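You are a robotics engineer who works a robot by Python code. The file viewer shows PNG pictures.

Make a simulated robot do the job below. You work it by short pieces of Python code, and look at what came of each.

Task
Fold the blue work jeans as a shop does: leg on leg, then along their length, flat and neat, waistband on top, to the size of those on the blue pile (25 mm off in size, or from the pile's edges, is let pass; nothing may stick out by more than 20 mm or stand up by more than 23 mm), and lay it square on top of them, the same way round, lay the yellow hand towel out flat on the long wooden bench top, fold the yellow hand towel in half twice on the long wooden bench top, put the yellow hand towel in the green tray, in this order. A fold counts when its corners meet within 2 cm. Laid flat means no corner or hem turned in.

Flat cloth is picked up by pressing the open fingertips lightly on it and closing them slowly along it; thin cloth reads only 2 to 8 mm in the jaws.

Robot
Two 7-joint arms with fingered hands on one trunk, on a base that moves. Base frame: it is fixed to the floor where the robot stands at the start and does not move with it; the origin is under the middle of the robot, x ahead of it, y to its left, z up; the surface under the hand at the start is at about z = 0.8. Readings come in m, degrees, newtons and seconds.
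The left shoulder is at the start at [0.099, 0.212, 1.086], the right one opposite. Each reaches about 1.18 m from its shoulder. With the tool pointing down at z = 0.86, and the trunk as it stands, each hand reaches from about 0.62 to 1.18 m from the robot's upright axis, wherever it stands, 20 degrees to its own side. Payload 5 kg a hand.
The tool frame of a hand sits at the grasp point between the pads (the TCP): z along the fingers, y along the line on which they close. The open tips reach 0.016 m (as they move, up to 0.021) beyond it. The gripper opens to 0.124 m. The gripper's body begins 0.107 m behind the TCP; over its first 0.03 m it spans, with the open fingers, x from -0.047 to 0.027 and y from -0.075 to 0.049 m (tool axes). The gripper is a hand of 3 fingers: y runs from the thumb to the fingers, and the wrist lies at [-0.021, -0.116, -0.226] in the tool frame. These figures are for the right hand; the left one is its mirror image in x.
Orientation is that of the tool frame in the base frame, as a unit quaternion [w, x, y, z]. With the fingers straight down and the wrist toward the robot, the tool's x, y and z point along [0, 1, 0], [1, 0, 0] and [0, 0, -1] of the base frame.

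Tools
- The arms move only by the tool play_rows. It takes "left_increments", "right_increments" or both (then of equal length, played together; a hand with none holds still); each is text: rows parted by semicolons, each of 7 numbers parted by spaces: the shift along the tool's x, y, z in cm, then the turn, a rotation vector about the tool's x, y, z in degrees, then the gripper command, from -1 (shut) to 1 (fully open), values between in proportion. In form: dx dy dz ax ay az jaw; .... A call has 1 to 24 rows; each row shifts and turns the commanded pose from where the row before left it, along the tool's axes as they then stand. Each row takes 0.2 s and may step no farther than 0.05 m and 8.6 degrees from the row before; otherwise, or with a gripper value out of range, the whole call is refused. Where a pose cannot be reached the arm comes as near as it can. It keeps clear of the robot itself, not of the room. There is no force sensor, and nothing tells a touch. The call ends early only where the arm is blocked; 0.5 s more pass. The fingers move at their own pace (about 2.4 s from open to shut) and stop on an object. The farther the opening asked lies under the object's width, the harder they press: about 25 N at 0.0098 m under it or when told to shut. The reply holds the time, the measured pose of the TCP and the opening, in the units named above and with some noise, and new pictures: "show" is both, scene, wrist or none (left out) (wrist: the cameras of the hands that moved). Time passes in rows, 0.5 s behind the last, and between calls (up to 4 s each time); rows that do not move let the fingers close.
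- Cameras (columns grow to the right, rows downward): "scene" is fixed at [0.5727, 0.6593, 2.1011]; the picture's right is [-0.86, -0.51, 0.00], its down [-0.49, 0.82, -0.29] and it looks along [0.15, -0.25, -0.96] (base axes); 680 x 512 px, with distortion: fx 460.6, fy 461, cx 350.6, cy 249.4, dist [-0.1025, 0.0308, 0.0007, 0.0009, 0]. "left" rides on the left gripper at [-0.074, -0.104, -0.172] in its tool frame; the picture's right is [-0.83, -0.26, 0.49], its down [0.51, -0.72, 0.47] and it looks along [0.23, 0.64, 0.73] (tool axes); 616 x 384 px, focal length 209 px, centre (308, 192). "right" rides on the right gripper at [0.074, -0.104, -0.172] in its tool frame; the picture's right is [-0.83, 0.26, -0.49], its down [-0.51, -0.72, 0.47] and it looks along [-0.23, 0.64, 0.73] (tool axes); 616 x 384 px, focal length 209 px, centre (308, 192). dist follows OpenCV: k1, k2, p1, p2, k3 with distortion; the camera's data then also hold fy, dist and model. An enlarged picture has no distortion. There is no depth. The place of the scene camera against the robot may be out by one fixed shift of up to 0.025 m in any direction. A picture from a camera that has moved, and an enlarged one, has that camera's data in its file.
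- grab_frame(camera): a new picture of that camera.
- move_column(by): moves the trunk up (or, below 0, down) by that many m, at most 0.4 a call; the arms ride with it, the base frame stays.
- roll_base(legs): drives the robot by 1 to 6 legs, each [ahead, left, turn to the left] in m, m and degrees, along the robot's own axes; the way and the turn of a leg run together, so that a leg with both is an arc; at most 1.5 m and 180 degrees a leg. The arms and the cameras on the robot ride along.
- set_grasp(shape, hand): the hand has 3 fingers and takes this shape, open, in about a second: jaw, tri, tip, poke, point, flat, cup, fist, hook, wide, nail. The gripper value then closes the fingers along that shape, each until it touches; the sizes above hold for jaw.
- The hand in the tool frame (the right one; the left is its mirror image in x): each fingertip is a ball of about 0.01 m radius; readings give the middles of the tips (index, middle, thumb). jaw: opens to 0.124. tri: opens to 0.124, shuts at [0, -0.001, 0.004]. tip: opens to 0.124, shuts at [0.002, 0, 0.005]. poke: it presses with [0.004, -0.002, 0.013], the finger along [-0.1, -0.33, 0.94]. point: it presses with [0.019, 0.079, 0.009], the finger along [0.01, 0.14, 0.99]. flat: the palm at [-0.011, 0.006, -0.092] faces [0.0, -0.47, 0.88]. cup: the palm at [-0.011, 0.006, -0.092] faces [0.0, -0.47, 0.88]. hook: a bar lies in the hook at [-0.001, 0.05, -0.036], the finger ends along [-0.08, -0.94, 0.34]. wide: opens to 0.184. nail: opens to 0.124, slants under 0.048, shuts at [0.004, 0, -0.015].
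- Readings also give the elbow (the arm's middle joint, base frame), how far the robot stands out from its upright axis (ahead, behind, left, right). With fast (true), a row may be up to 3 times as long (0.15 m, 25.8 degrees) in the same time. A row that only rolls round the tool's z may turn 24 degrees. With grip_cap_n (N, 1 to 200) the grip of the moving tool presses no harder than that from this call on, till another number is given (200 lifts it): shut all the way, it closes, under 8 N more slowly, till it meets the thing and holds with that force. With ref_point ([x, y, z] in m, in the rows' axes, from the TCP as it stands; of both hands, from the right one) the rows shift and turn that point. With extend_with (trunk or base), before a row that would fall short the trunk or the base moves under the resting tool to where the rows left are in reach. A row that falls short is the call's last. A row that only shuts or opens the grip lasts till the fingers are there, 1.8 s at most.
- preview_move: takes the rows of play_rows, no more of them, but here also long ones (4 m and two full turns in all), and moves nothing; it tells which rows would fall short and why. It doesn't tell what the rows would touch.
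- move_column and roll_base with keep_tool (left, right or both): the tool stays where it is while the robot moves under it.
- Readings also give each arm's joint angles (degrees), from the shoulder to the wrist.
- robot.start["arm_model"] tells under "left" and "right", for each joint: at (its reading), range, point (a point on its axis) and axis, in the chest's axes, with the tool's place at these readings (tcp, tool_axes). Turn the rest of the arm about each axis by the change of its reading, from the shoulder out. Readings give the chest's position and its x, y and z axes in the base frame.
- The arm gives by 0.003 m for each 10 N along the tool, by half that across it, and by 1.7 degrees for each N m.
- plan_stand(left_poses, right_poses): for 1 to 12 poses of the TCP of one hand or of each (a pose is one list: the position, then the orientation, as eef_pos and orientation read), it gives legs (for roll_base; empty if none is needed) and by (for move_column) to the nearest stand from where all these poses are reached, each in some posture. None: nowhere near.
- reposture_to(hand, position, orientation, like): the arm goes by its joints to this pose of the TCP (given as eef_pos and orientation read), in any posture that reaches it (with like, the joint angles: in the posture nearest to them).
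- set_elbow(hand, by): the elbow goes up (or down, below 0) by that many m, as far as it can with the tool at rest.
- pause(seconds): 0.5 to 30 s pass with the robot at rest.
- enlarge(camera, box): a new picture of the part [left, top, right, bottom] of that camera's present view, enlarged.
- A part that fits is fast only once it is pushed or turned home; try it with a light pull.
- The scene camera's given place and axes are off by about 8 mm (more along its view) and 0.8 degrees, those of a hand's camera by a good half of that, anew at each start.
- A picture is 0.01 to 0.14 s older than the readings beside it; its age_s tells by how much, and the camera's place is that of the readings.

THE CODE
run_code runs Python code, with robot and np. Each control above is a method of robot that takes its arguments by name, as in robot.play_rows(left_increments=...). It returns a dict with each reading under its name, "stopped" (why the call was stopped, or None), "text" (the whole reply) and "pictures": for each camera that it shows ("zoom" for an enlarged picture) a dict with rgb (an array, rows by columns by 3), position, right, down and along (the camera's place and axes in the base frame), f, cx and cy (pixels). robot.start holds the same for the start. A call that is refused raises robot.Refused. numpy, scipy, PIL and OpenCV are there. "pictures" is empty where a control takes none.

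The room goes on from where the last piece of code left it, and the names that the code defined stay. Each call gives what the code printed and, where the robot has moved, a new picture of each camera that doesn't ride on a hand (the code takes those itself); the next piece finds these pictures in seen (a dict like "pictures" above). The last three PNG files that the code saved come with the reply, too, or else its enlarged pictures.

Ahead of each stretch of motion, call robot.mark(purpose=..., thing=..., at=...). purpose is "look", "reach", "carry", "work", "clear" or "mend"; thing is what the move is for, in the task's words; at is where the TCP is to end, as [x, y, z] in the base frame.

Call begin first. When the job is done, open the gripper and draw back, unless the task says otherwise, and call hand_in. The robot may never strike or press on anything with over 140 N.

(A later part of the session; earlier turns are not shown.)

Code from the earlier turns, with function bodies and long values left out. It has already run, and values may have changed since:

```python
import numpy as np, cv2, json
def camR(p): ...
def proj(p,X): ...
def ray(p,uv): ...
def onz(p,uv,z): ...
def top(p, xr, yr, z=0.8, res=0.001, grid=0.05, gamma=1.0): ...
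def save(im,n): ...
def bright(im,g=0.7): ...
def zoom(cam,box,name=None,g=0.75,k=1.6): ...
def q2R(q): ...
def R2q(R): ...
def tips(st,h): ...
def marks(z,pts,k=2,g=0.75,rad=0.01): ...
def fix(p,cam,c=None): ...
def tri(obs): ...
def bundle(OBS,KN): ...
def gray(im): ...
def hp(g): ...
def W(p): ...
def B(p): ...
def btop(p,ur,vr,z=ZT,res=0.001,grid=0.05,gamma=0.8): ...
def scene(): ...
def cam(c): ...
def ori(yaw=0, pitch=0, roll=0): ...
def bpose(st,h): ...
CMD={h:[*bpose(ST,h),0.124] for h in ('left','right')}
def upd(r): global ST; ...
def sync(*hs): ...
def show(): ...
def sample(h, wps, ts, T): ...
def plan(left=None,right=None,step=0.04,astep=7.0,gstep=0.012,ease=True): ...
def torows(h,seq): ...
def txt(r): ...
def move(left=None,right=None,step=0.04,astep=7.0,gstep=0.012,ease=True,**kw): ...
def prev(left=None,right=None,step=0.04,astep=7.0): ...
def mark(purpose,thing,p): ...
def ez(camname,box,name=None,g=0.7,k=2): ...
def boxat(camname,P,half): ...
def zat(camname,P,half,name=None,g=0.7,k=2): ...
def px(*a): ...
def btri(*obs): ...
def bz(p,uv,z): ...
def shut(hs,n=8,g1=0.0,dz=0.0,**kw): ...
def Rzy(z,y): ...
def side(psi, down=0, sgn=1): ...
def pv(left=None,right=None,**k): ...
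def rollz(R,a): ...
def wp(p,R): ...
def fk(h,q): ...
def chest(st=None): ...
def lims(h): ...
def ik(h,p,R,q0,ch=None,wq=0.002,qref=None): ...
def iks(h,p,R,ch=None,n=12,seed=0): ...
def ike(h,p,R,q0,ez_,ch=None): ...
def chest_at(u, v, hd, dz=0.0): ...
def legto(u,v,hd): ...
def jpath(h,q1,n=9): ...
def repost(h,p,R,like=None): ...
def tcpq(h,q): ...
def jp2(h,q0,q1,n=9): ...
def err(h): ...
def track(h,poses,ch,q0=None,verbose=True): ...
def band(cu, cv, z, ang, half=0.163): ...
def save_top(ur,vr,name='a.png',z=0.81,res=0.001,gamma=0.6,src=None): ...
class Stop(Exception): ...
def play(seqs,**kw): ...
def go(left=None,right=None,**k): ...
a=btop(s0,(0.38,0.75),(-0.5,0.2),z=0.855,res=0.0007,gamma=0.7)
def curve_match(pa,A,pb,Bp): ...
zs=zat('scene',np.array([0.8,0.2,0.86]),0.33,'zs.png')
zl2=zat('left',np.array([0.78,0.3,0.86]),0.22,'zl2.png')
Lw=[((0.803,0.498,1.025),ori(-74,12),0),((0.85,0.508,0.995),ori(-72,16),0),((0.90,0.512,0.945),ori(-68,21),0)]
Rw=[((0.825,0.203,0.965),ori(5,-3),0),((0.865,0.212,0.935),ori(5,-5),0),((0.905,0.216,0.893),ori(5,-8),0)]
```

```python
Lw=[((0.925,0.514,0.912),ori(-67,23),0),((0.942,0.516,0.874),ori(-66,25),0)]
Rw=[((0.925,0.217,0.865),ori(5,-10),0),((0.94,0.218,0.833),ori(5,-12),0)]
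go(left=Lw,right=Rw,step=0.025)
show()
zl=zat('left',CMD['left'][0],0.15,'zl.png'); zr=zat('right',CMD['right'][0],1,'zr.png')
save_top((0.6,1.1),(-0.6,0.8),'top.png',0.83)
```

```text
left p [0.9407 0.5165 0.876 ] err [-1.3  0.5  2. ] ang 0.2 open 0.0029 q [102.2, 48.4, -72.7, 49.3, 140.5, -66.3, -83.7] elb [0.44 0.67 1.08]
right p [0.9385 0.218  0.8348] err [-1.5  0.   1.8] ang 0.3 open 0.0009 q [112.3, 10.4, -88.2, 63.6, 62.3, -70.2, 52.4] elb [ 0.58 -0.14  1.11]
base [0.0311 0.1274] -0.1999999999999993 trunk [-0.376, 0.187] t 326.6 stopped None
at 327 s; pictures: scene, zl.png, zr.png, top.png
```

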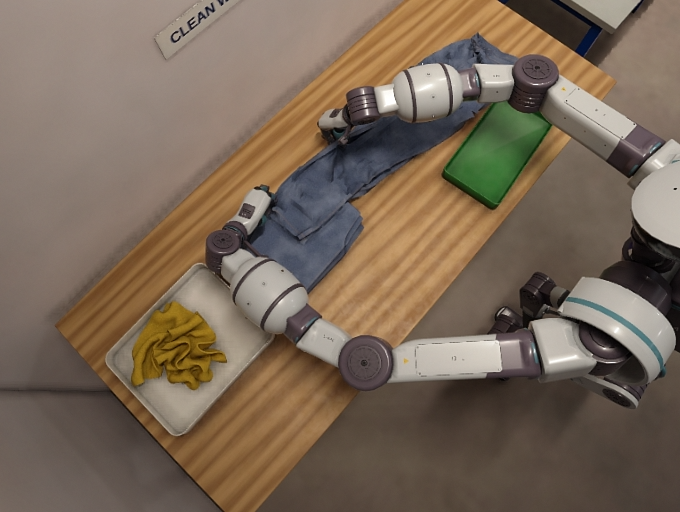

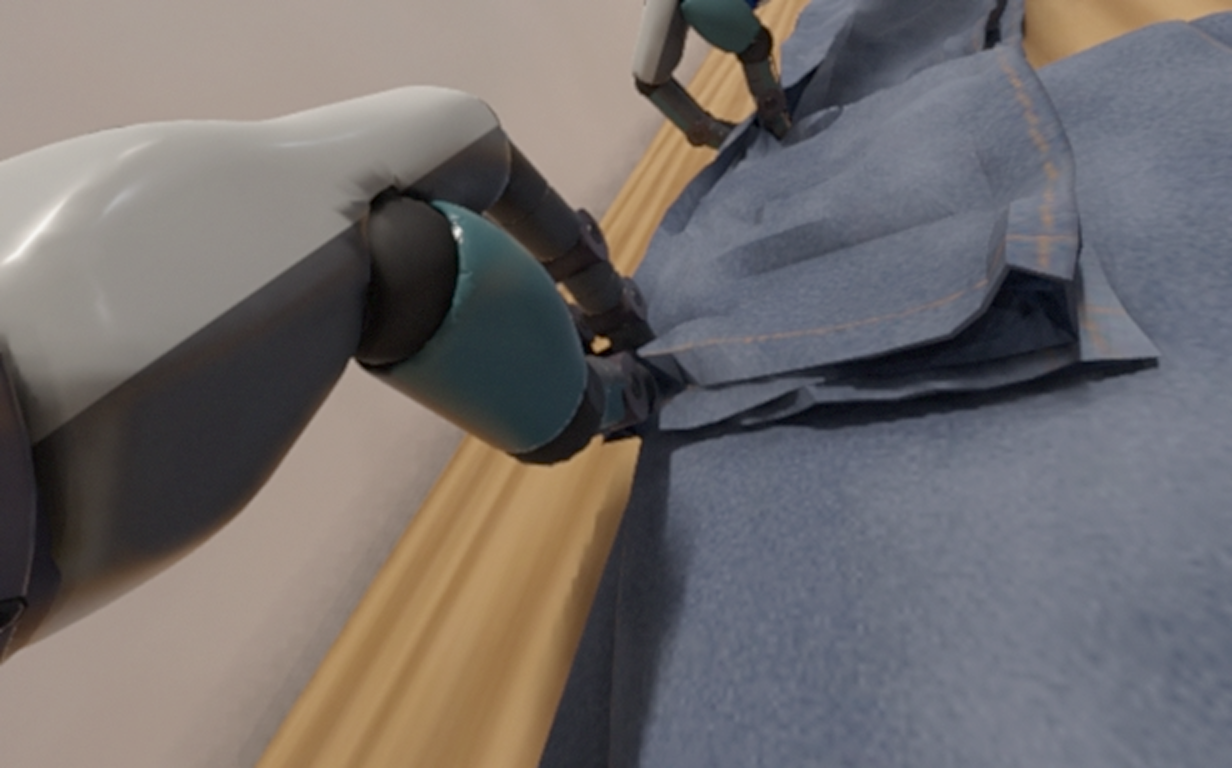

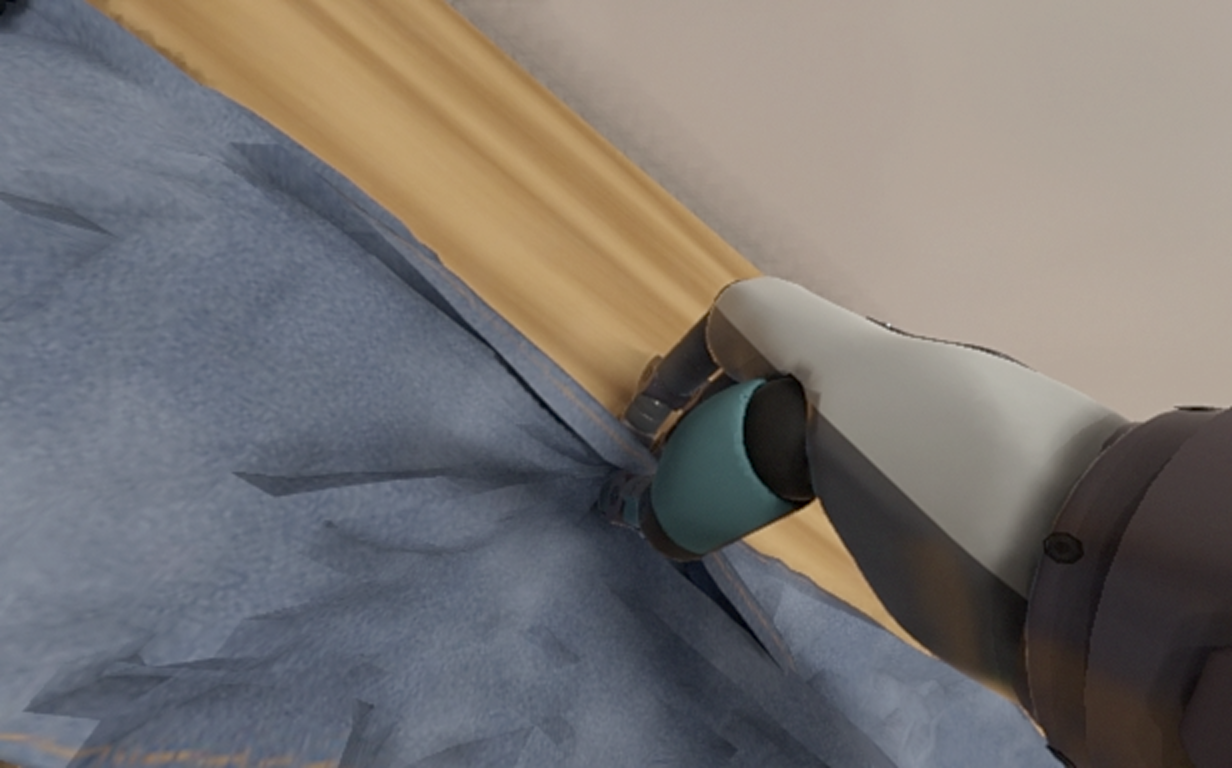

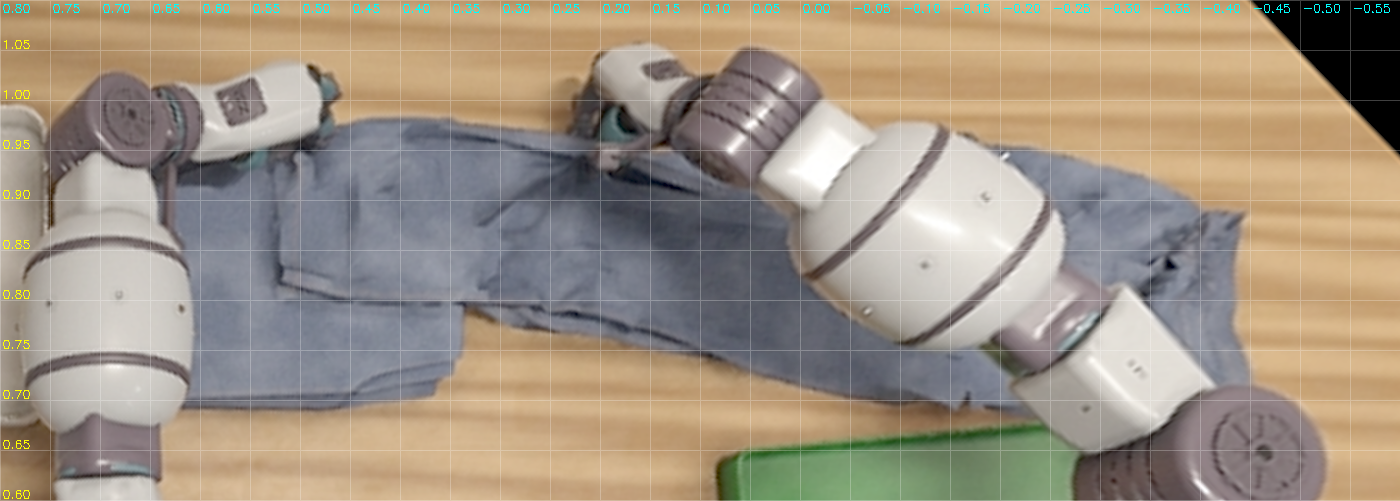

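```python
mark('clear','blue work jeans',(0.94,0.218,0.89))
pL,RL,_=CMD['left']; pR,RR,_=CMD['right']
move(left=[(pL,RL,0.028)],right=[(pR,RR,0.028)],ease=False)
Lw=[(pL-0.05*RL[:,2],RL,0.03),((0.90,0.50,0.985),ori(-62,18),0.04),((0.85,0.46,1.02),ori(-58,15),0.04)]
Rw=[(pR+np.array([0,0,0.055]),RR,0.03),((0.78,0.185,0.93),ori(8,-14),0.01),((0.615,0.145,0.90),ori(10,-18),0.0)]
print(pv(left=Lw,right=Rw))
print(pv(right=Rw+[((0.60,0.125,0.835),ori(10,-18),0),((0.60,0.05,0.835),ori(10,-18),0)]))
track('right',[(np.array(p),R) for p,R,_ in Rw]+[(np.array((0.60,0.125,0.835)),ori(10,-18)),(np.array((0.60,0.05,0.835)),ori(10,-18))],chest())
```

```text
12 rows: every row is in reach
15 rows: every row is in reach
   right [0.94 0.22 0.89] [114.  11. -85.  64.  63. -75.  51.] e 0.000 m 33 elb [ 0.58 -0.14  1.13]
   right [0.78 0.18 0.93] [119.  24. -87.  97.  67. -82.  66.] e 0.000 m 32 elb [ 0.56 -0.25  1.16]
   right [0.62 0.14 0.9 ] [119.  33. -92. 121.  68. -84.  79.] e 0.000 m 22 elb [ 0.53 -0.32  1.17]
   right [0.6  0.12 0.84] [114.  36. -95. 123.  61. -82.  80.] e 0.000 m 20 elb [ 0.51 -0.34  1.13]
   right [0.6  0.05 0.84] [112.  46. -93. 127.  61. -80.  73.] e 0.000 m 17 elb [ 0.46 -0.41  1.12]
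at 330 s; pictures: scene
```

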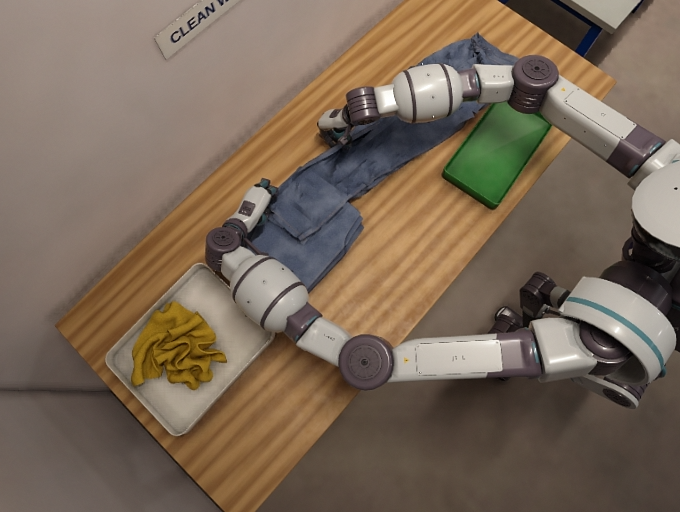

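```python
mark('mend','green tray, pushed out of place by the elbow',(0.60,0.125,0.835))
go(left=Lw,right=Rw)
show()
zr=zat('right',CMD['right'][0],1,'zr.png'); zl=zat('left',np.array([0.85,0.0,0.82]),0.4,'zl.png')
save_top((0.4,1.1),(-0.6,0.8),'top.png',0.815)
```

```text
left p [0.8521 0.4598 1.0208] err [ 2.1 -0.2  0.8] ang 0.2 open 0.0397 q [118.4, 63.6, -82.5, 85.9, 122.8, -53.9, -45.8] elb [0.36 0.75 1.17]
right p [0.6144 0.1463 0.8987] err [-0.6  1.3 -1.3] ang 0.3 open 0.0001 q [114.9, 33.6, -87.1, 122.0, 66.5, -88.2, 77.9] elb [ 0.53 -0.32  1.14]
base [0.0312 0.1275] -0.1999999999999993 trunk [-0.376, 0.187] t 333.2 stopped None
at 338 s; pictures: scene, zr.png, zl.png, top.png
```

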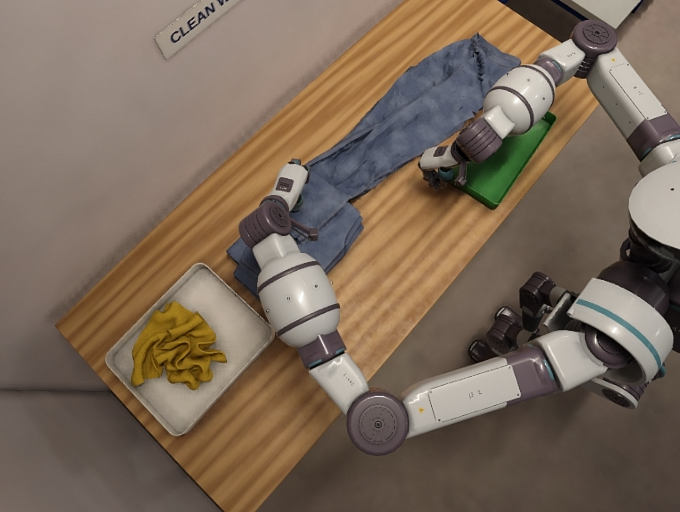

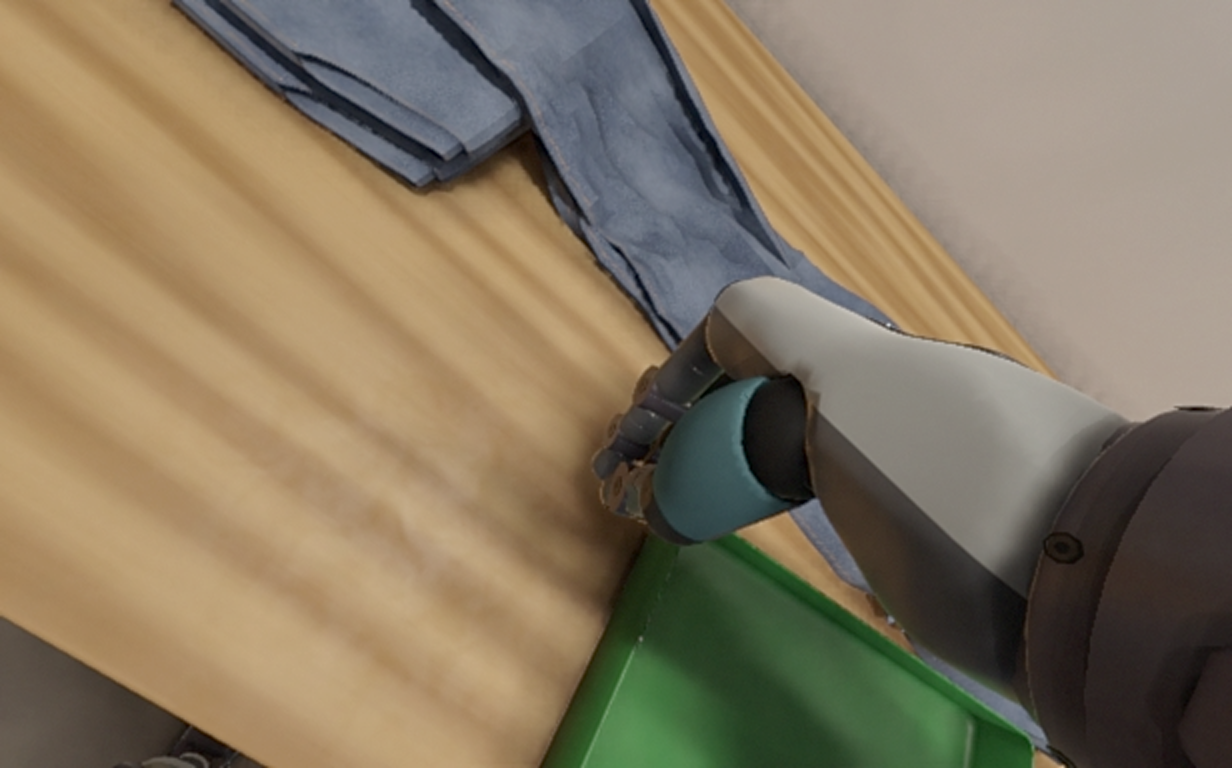

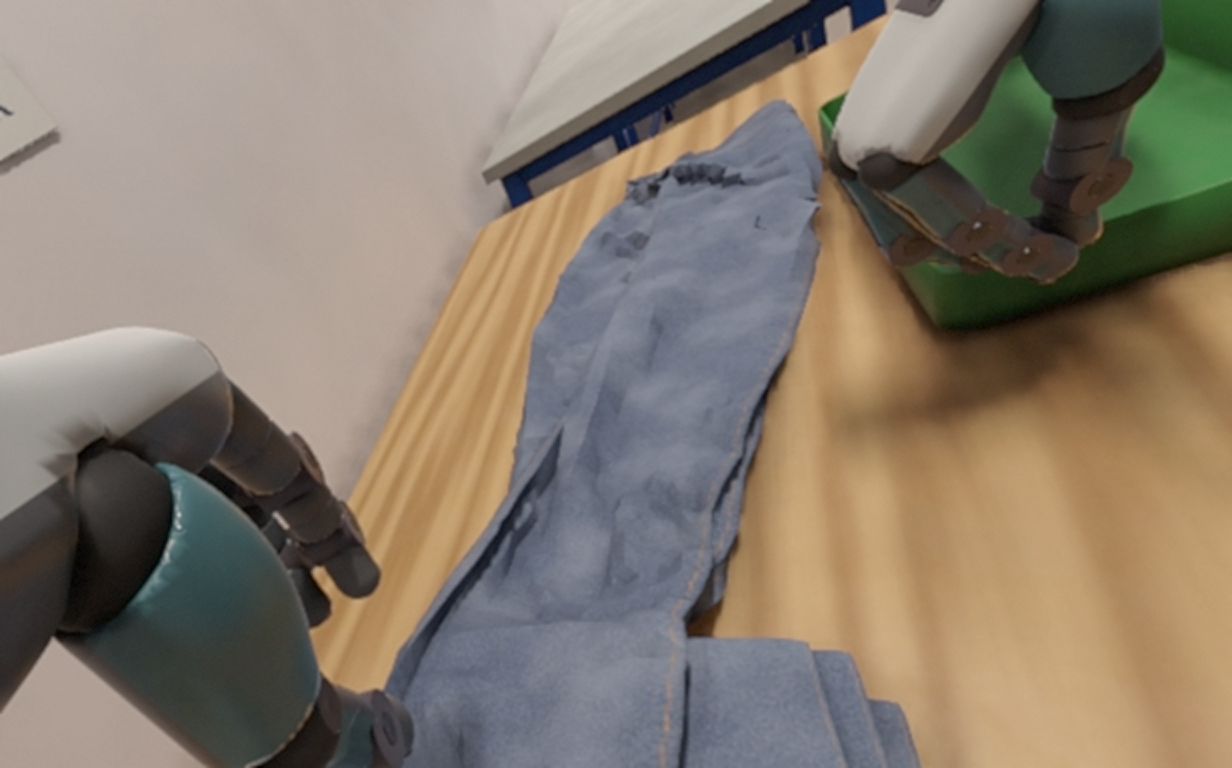

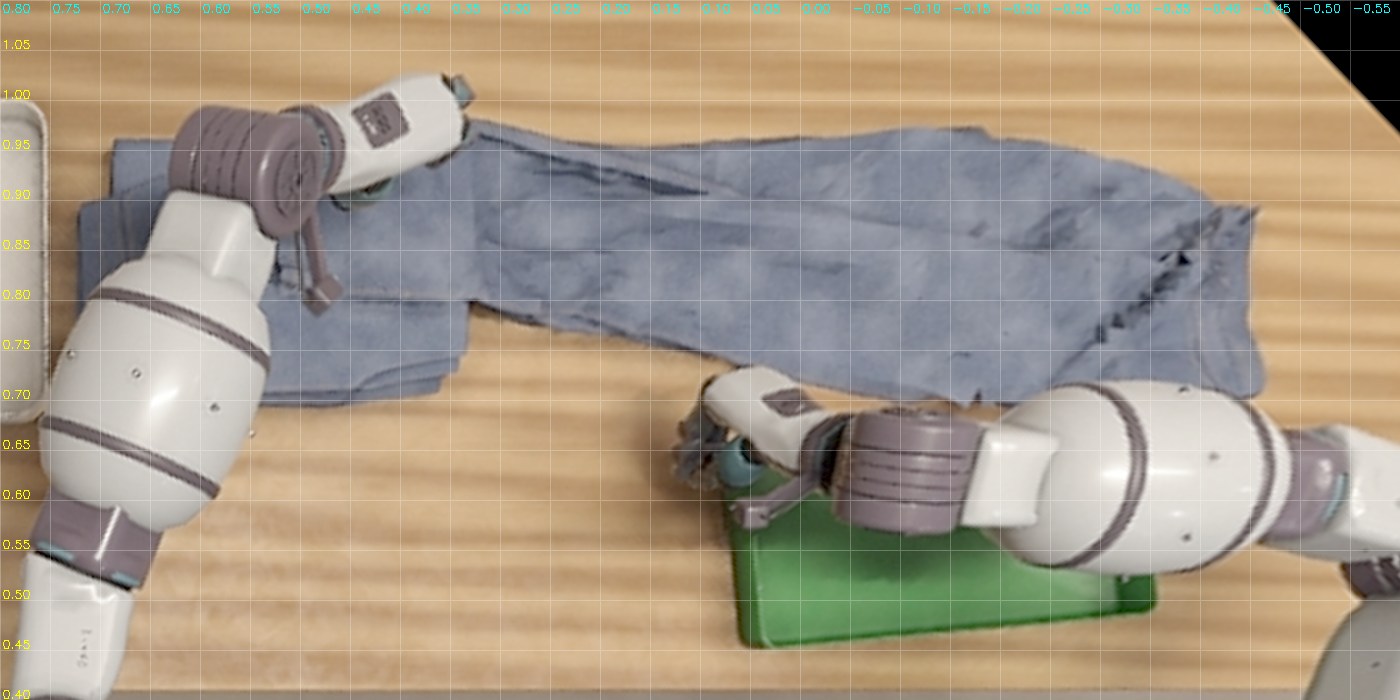

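```python
mark('mend','green tray, back to its place',(0.60,0.05,0.835))
go(right=[((0.603,0.125,0.85),ori(10,-18),0),((0.60,0.108,0.835),ori(10,-18),0),((0.60,0.05,0.835),ori(10,-18),0)],step=0.02)
show()
b=btop(scene(),(0.38,0.75),(-0.5,0.2),z=0.855,res=0.0007,gamma=0.7)
save(np.vstack([np.array(a),np.array(b)]),'tray.png')
zs=zat('scene',np.array([0.83,-0.22,0.82]),0.25,'zs.png')
zs2=zat('scene',np.array([0.83,-0.35,0.82]),0.14,'zs2.png')
```

```text
left p [0.8521 0.4599 1.0207] err [ 2.1 -0.1  0.7] ang 0.2 open 0.0397 q [118.1, 63.6, -82.6, 85.9, 122.9, -53.7, -46.0] elb [0.36 0.75 1.17]
right p [0.5994 0.05   0.8342] err [-0.6  0.  -0.8] ang 0.3 open 0.0001 q [109.5, 46.2, -90.8, 127.1, 59.9, -81.5, 72.7] elb [ 0.46 -0.41  1.11]
base [0.0312 0.1275] -0.1999999999999993 trunk [-0.376, 0.187] t 340.6 stopped None
at 346 s; pictures: scene, tray.png, zs.png, zs2.png
```

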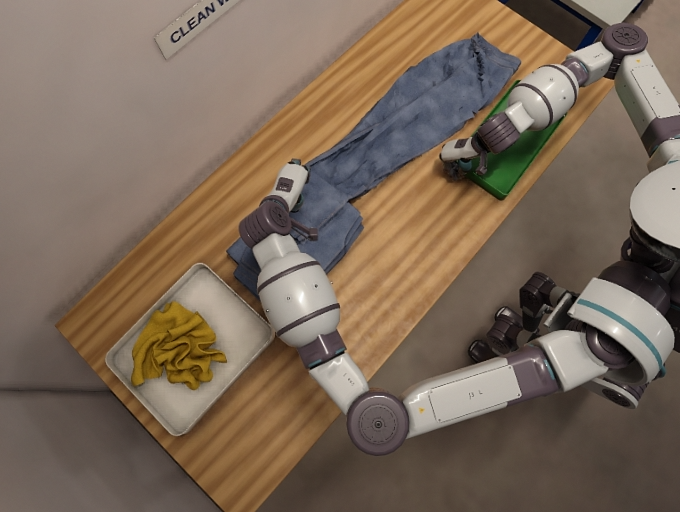

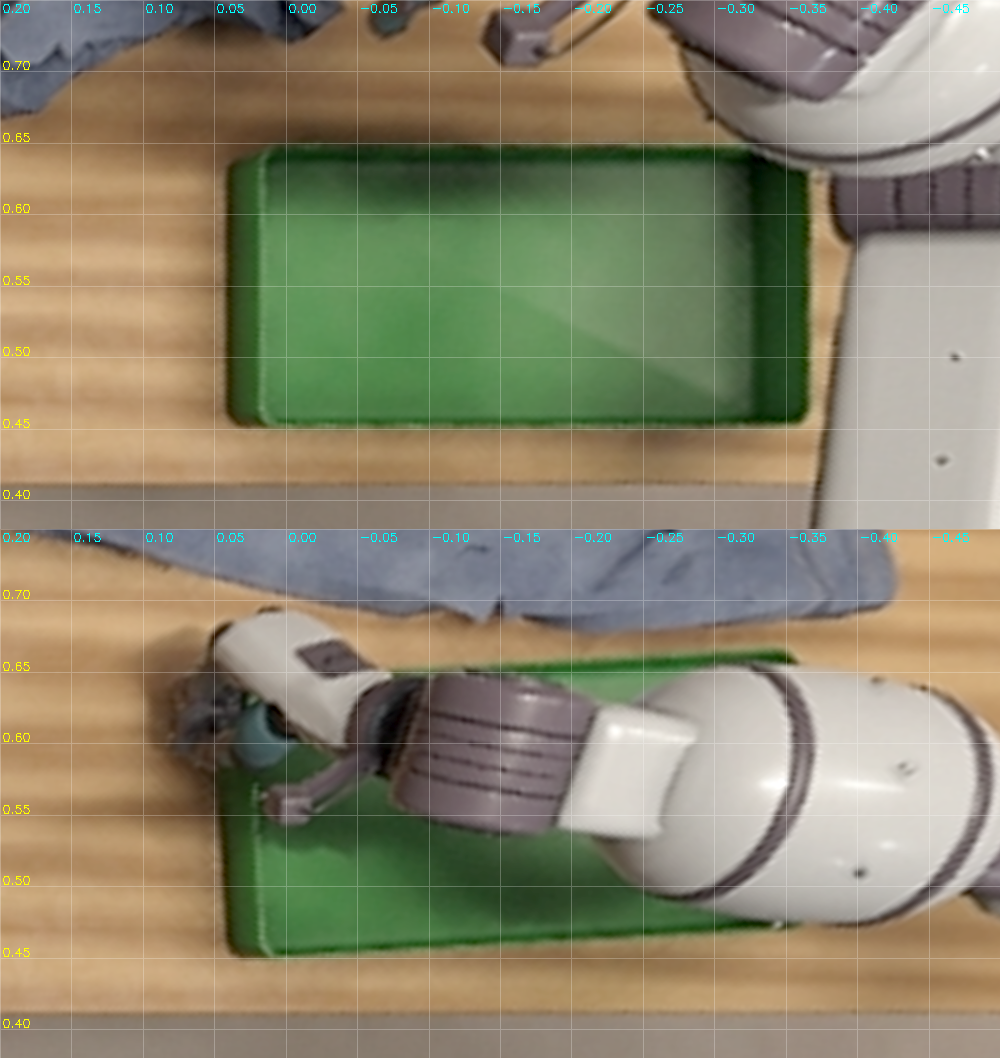

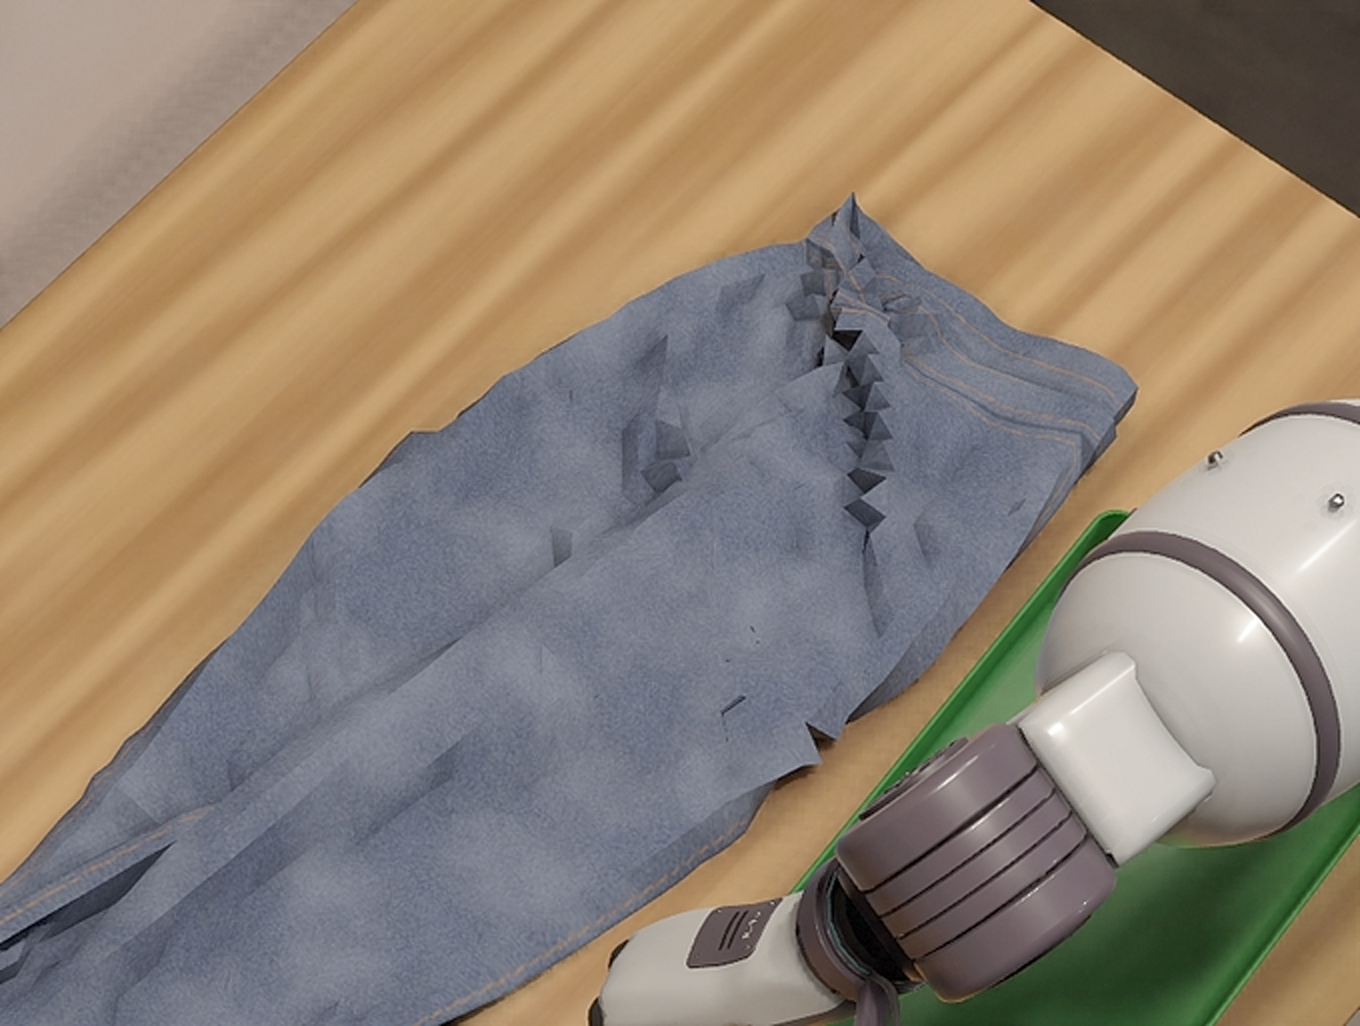

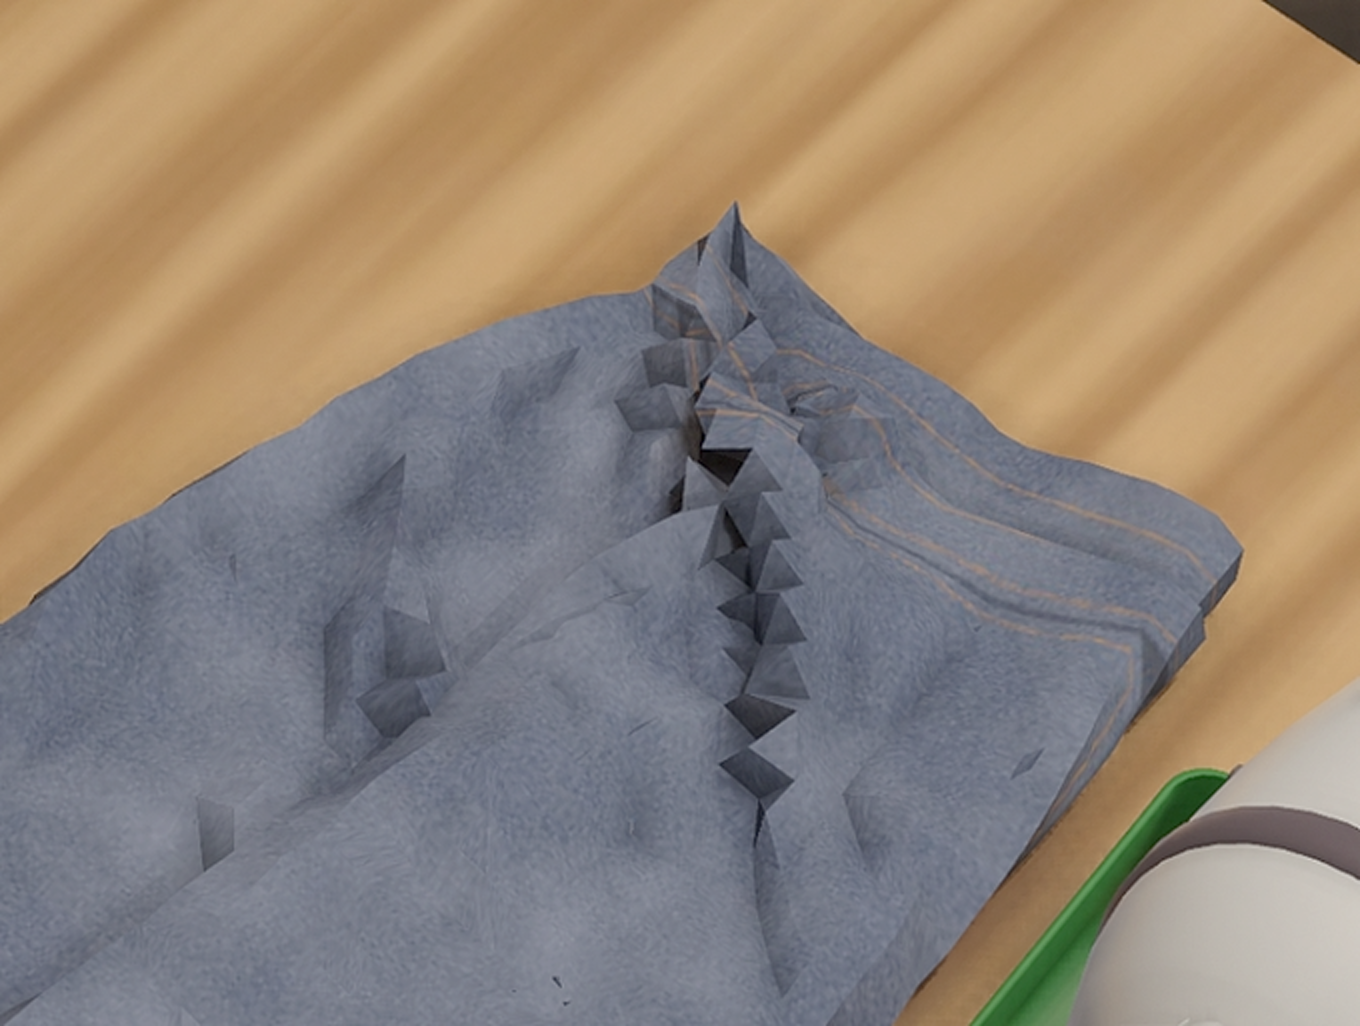

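```python
print(bz(zs2,(735,205),0.83),bz(zs2,(735,205),0.815),bz(zs2,(650,290),0.81),bz(zs2,(1240,555),0.815),bz(zs2,(1200,612),0.815))
Rw=[((0.605,0.066,0.86),ori(10,-16),0.0),((0.64,0.04,0.93),ori(10,-12),0.01),((0.76,-0.21,0.96),ori(14,-4),0.03),((0.875,-0.445,0.915),ori(18,0),0.05)]
Lw=[((0.86,0.43,1.015),ori(-56,13),0.035),((0.875,0.38,1.0),ori(-54,11),0.025),((0.905,0.29,0.955),ori(-50,8),0.01),((0.932,0.205,0.88),ori(-45,5),0.0)]
print(pv(left=Lw,right=Rw))
track('right',[(np.array(p),R) for p,R,_ in Rw],chest()); track('left',[(np.array(p),R) for p,R,_ in Lw],chest())
```

```text
[ 0.8869 -0.4464  0.83  ] [ 0.8922 -0.4605  0.815 ] [ 0.894  -0.4224  0.81  ] [ 0.7036 -0.4586  0.815 ] [ 0.7006 -0.434   0.815 ]
18 rows: every row is in reach
   right [0.6  0.07 0.86] [113.  45. -91. 128.  61. -83.  75.] e 0.000 m 16 elb [ 0.47 -0.4   1.13]
   right [0.64 0.04 0.93] [118.  48. -87. 127.  65. -83.  70.] e 0.000 m 17 elb [ 0.46 -0.42  1.16]
   right [ 0.76 -0.21  0.96] [111.  69. -76. 111.  72. -66.  30.] e 0.000 m 33 elb [ 0.32 -0.52  1.15]
   right [ 0.88 -0.44  0.92] [101.  66. -66.  74.  89. -58. -15.] e 0.000 m 57 elb [ 0.33 -0.51  1.12]
   left [0.86 0.43 1.01] [110.  60. -71.  87. 111. -57. -37.] e 0.000 m 52 elb [0.38 0.73 1.14]
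   left [0.88 0.38 1.  ] [106.  55. -66.  88. 101. -58. -28.] e 0.000 m 55 elb [0.41 0.71 1.12]
   left [0.9  0.29 0.96] [104.  45. -66.  87.  88. -57. -15.] e 0.000 m 57 elb [0.46 0.65 1.09]
   left [0.93 0.2  0.88] [101.  35. -68.  82.  75. -55.  -3.] e 0.000 m 58 elb [0.5  0.59 1.05]
at 348 s; pictures: scene
```

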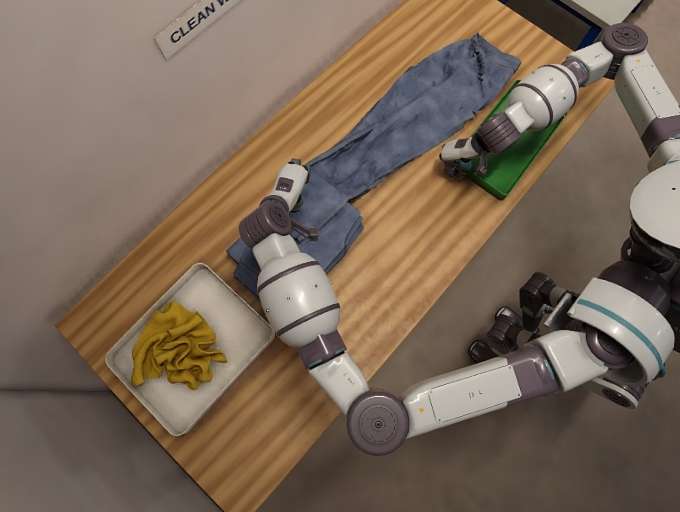

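```python
mark('reach','blue work jeans: far waist corner',(0.875,-0.445,0.82))
go(left=Lw,right=Rw)
show()
zr=zat('right',np.array([0.85,-0.41,0.82]),0.12,'zr.png'); zl=zat('left',np.array([0.92,0.05,0.82]),0.3,'zl.png')
```

```text
left p [0.9317 0.2029 0.8807] err [-0.3 -2.1  0.7] ang 0.1 open 0.0002 q [120.4, 36.9, -98.9, 81.3, 91.3, -38.5, -0.7] elb [0.52 0.59 1.16]
right p [ 0.8734 -0.4439  0.9129] err [-1.6  1.1 -2.1] ang 0.3 open 0.0488 q [111.6, 66.9, -80.7, 73.9, 94.6, -53.3, -14.1] elb [ 0.33 -0.51  1.15]
base [0.0312 0.1275] -0.1999999999999993 trunk [-0.376, 0.187] t 352.7 stopped None
at 353 s; pictures: scene, zr.png, zl.png
```

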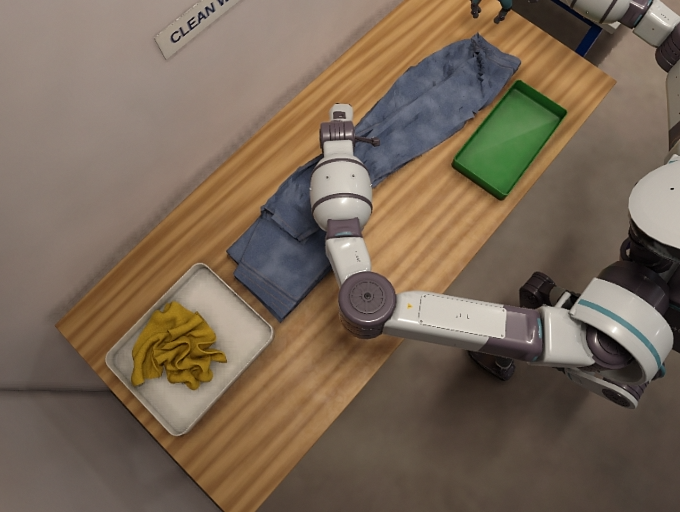

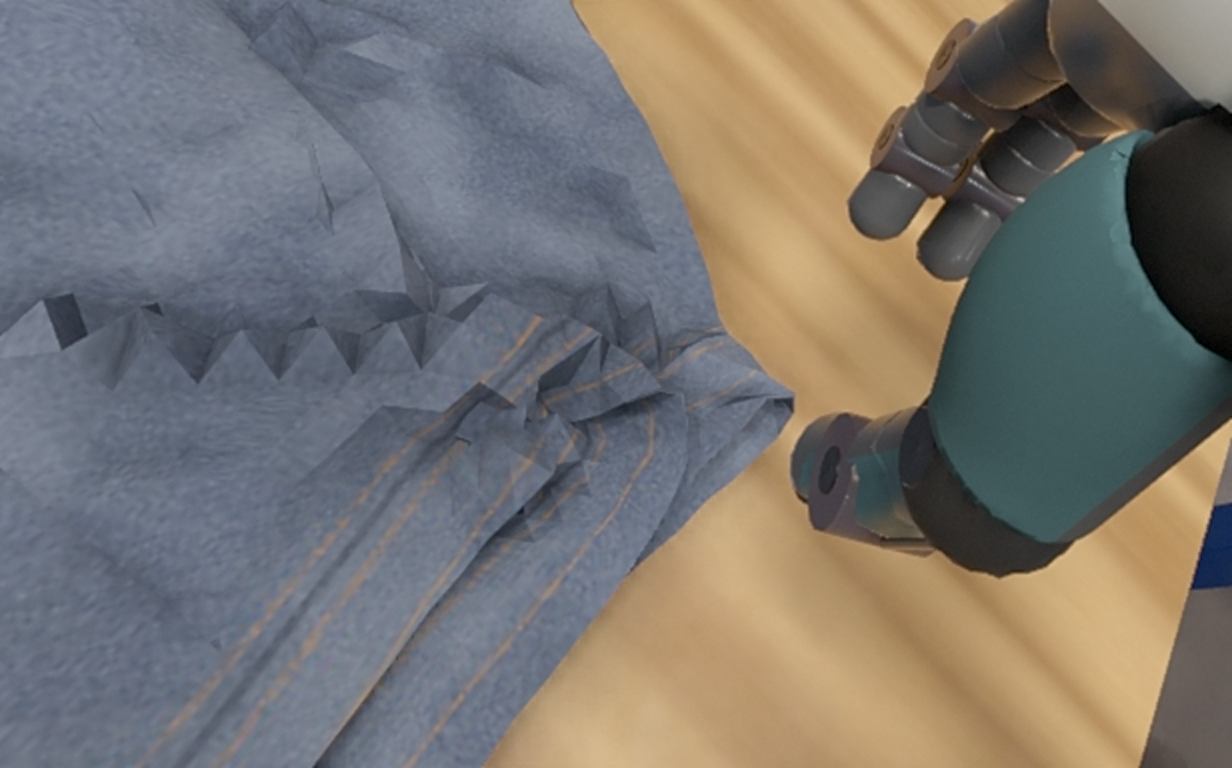

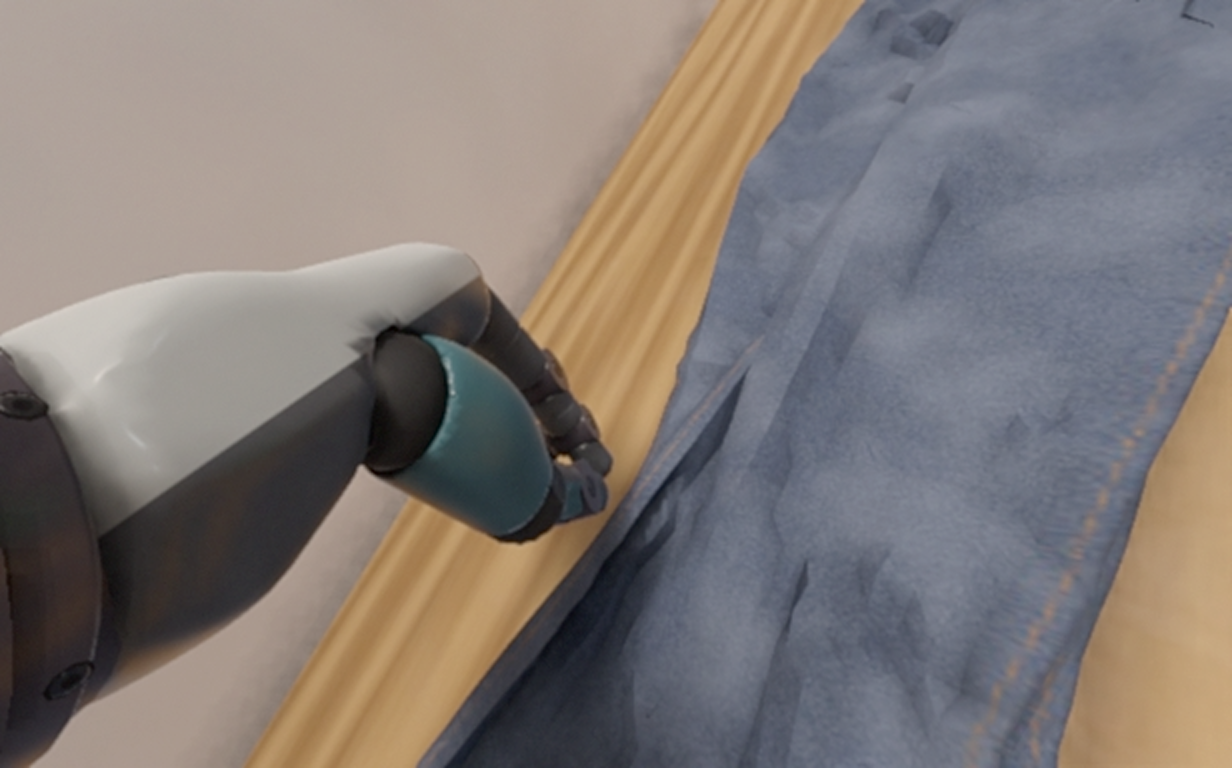

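```python
zr=zat('right',np.array([0.86,-0.42,0.82]),0.055,'zr.png'); zs=zat('scene',np.array([0.86,-0.42,0.82]),0.075,'zs.png')
```

```text
at 353 s; pictures: zr.png, zs.png
```

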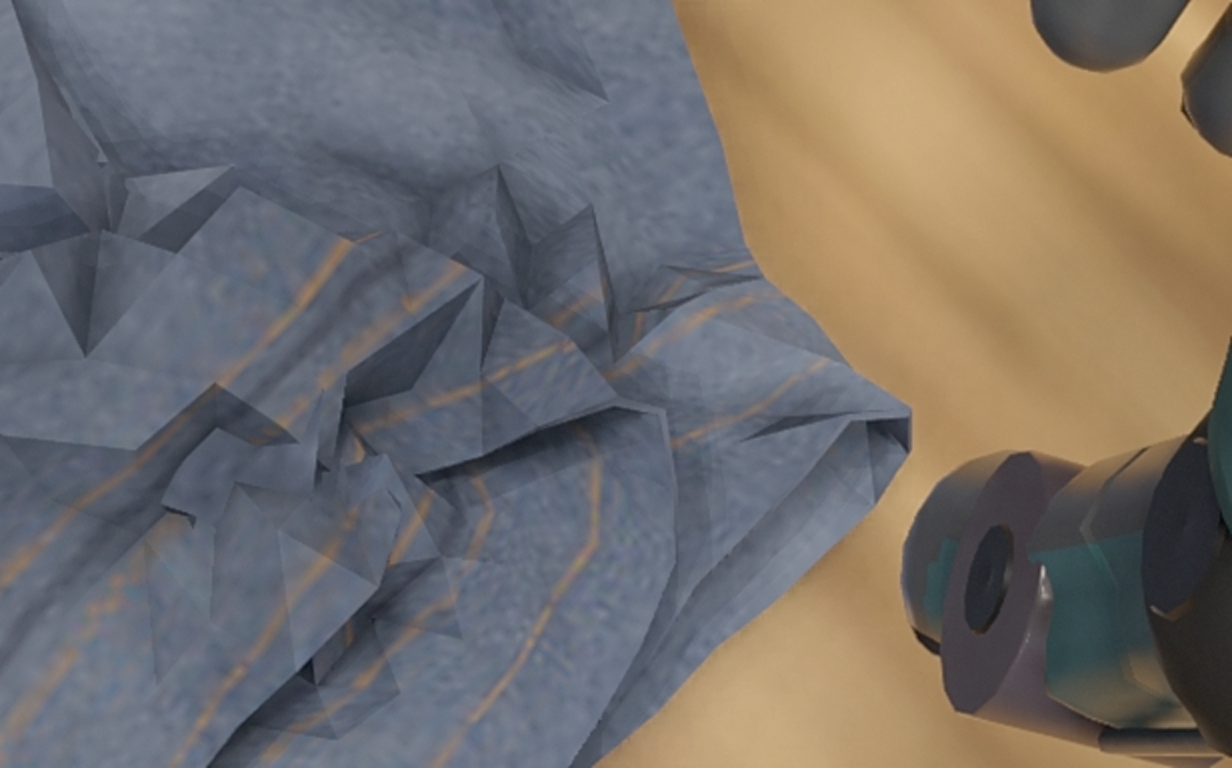

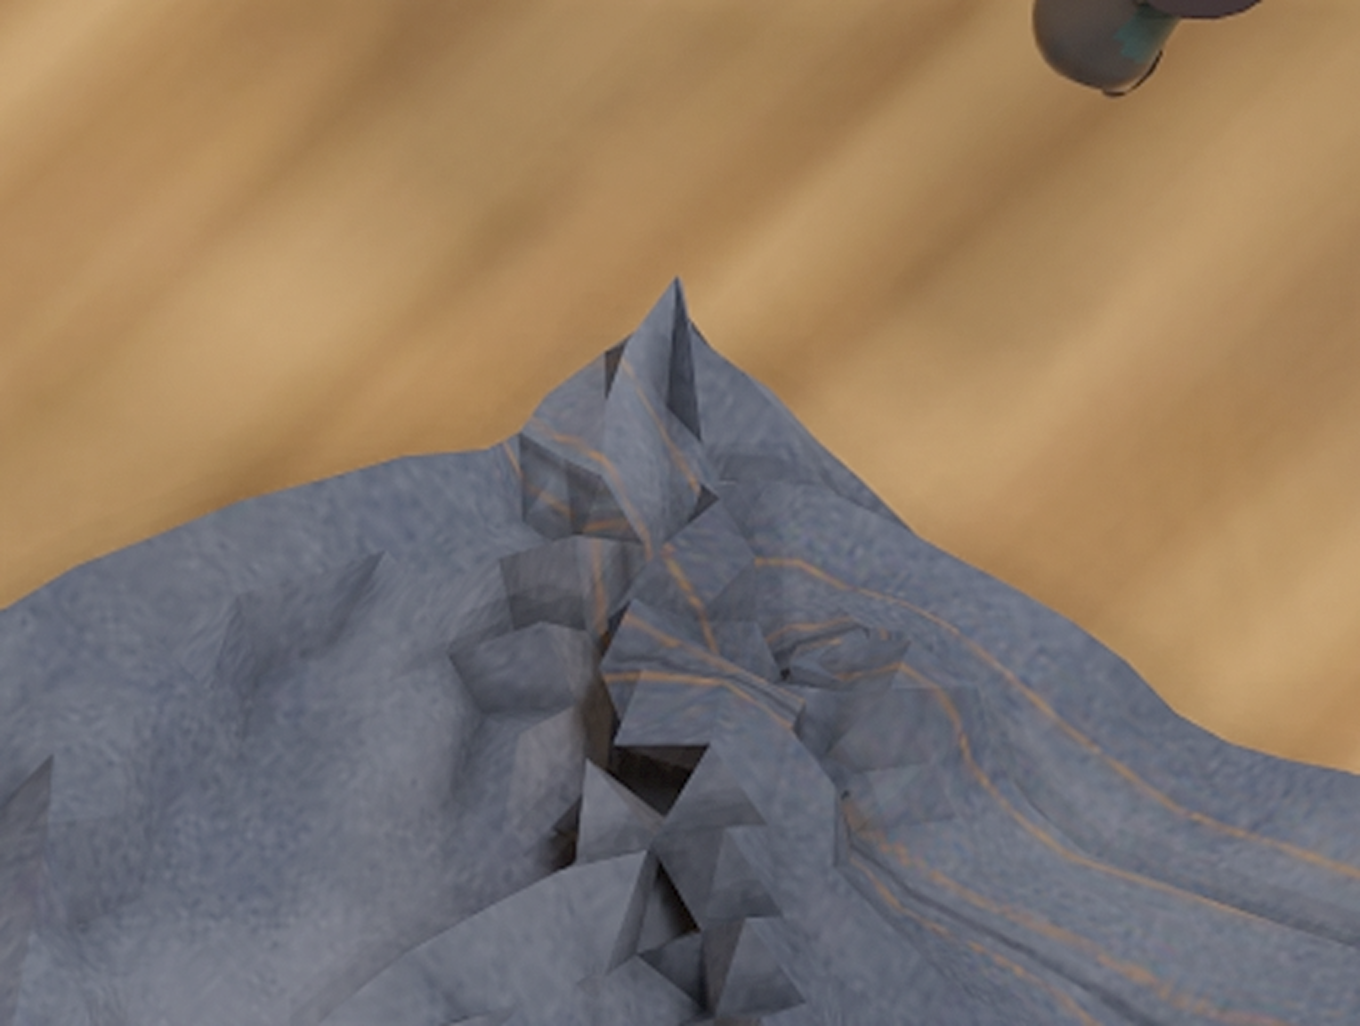

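```python
for n,a_,b_ in [('B tip',(910,410),(677,277)),('A rim',(617,402),(718,500)),('A stitch',(565,343),(665,545)),('A band',(482,278),(635,598)),('A low',(352,240),(606,678)),('seam',(240,186),(617,745)),('rim2',(667,410),(712,482)),('B edge',(752,258),(505,440))]:
    print(n,btri((zr,a_),(zs,b_)))
print(tips('right') if 'tips' in dir() else '')
```

```text
B tip (array([ 0.89  , -0.4557,  0.8208]), [array([ 4., -3.]), array([2., 4.])])
A rim (array([ 0.857 , -0.4205,  0.8261]), [array([ 5., -5.]), array([3., 4.])])
A stitch (array([ 0.8585, -0.4095,  0.8243]), [array([ 6., -5.]), array([3., 4.])])
A band (array([ 0.8549, -0.3947,  0.8283]), [array([ 4., -3.]), array([2., 2.])])
A low (array([ 0.8476, -0.3787,  0.8287]), [array([ 12., -10.]), array([8., 9.])])
seam (array([ 0.8382, -0.3643,  0.8355]), [array([ 2., -1.]), array([1., 0.])])
rim2 (array([ 0.8621, -0.4269,  0.8218]), [array([ 1., -1.]), array([ 0., -0.])])
B edge (array([ 0.8954, -0.4225,  0.8091]), [array([ 4., -3.]), array([2., 3.])])
Traceback (most recent call last):
  File "code96", line 4, in <module>
    print(tips('right') if 'tips' in dir() else '')
          ~~~~^^^^^^^^^
TypeError: tips() missing 1 required positional argument: 'h'
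at 353 s; pictures: none, as the robot has not moved
```

```python
mark('reach','blue work jeans: top waist corner',(0.846,-0.398,0.829))
go(left=[((0.932,0.205,0.845),ori(-45,5),0.0),((0.932,0.205,0.8205),ori(-45,5),0.0)],right=[((0.849,-0.401,0.865),ori(18,0),0.04),((0.848,-0.399,0.831),ori(18,0),0.04)],step=0.025)
show()
zr=zat('right',np.array([0.85,-0.40,0.825]),0.07,'zr.png'); zs=zat('scene',np.array([0.86,-0.41,0.82]),0.09,'zs.png')
```

```text
left p [0.9331 0.2035 0.8226] err [ 1.1 -1.5  2.1] ang 0.3 open 0.0002 q [115.2, 35.9, -98.7, 79.0, 89.1, -35.0, -1.9] elb [0.52 0.59 1.13]
right p [ 0.8483 -0.3987  0.8316] err [0.3 0.3 0.6] ang 0.4 open 0.0398 q [104.6, 68.5, -82.9, 81.8, 89.2, -43.9, -6.7] elb [ 0.31 -0.52  1.13]
base [0.0312 0.1275] -0.1999999999999993 trunk [-0.376, 0.187] t 355.1 stopped None
at 355 s; pictures: scene, zr.png, zs.png
```

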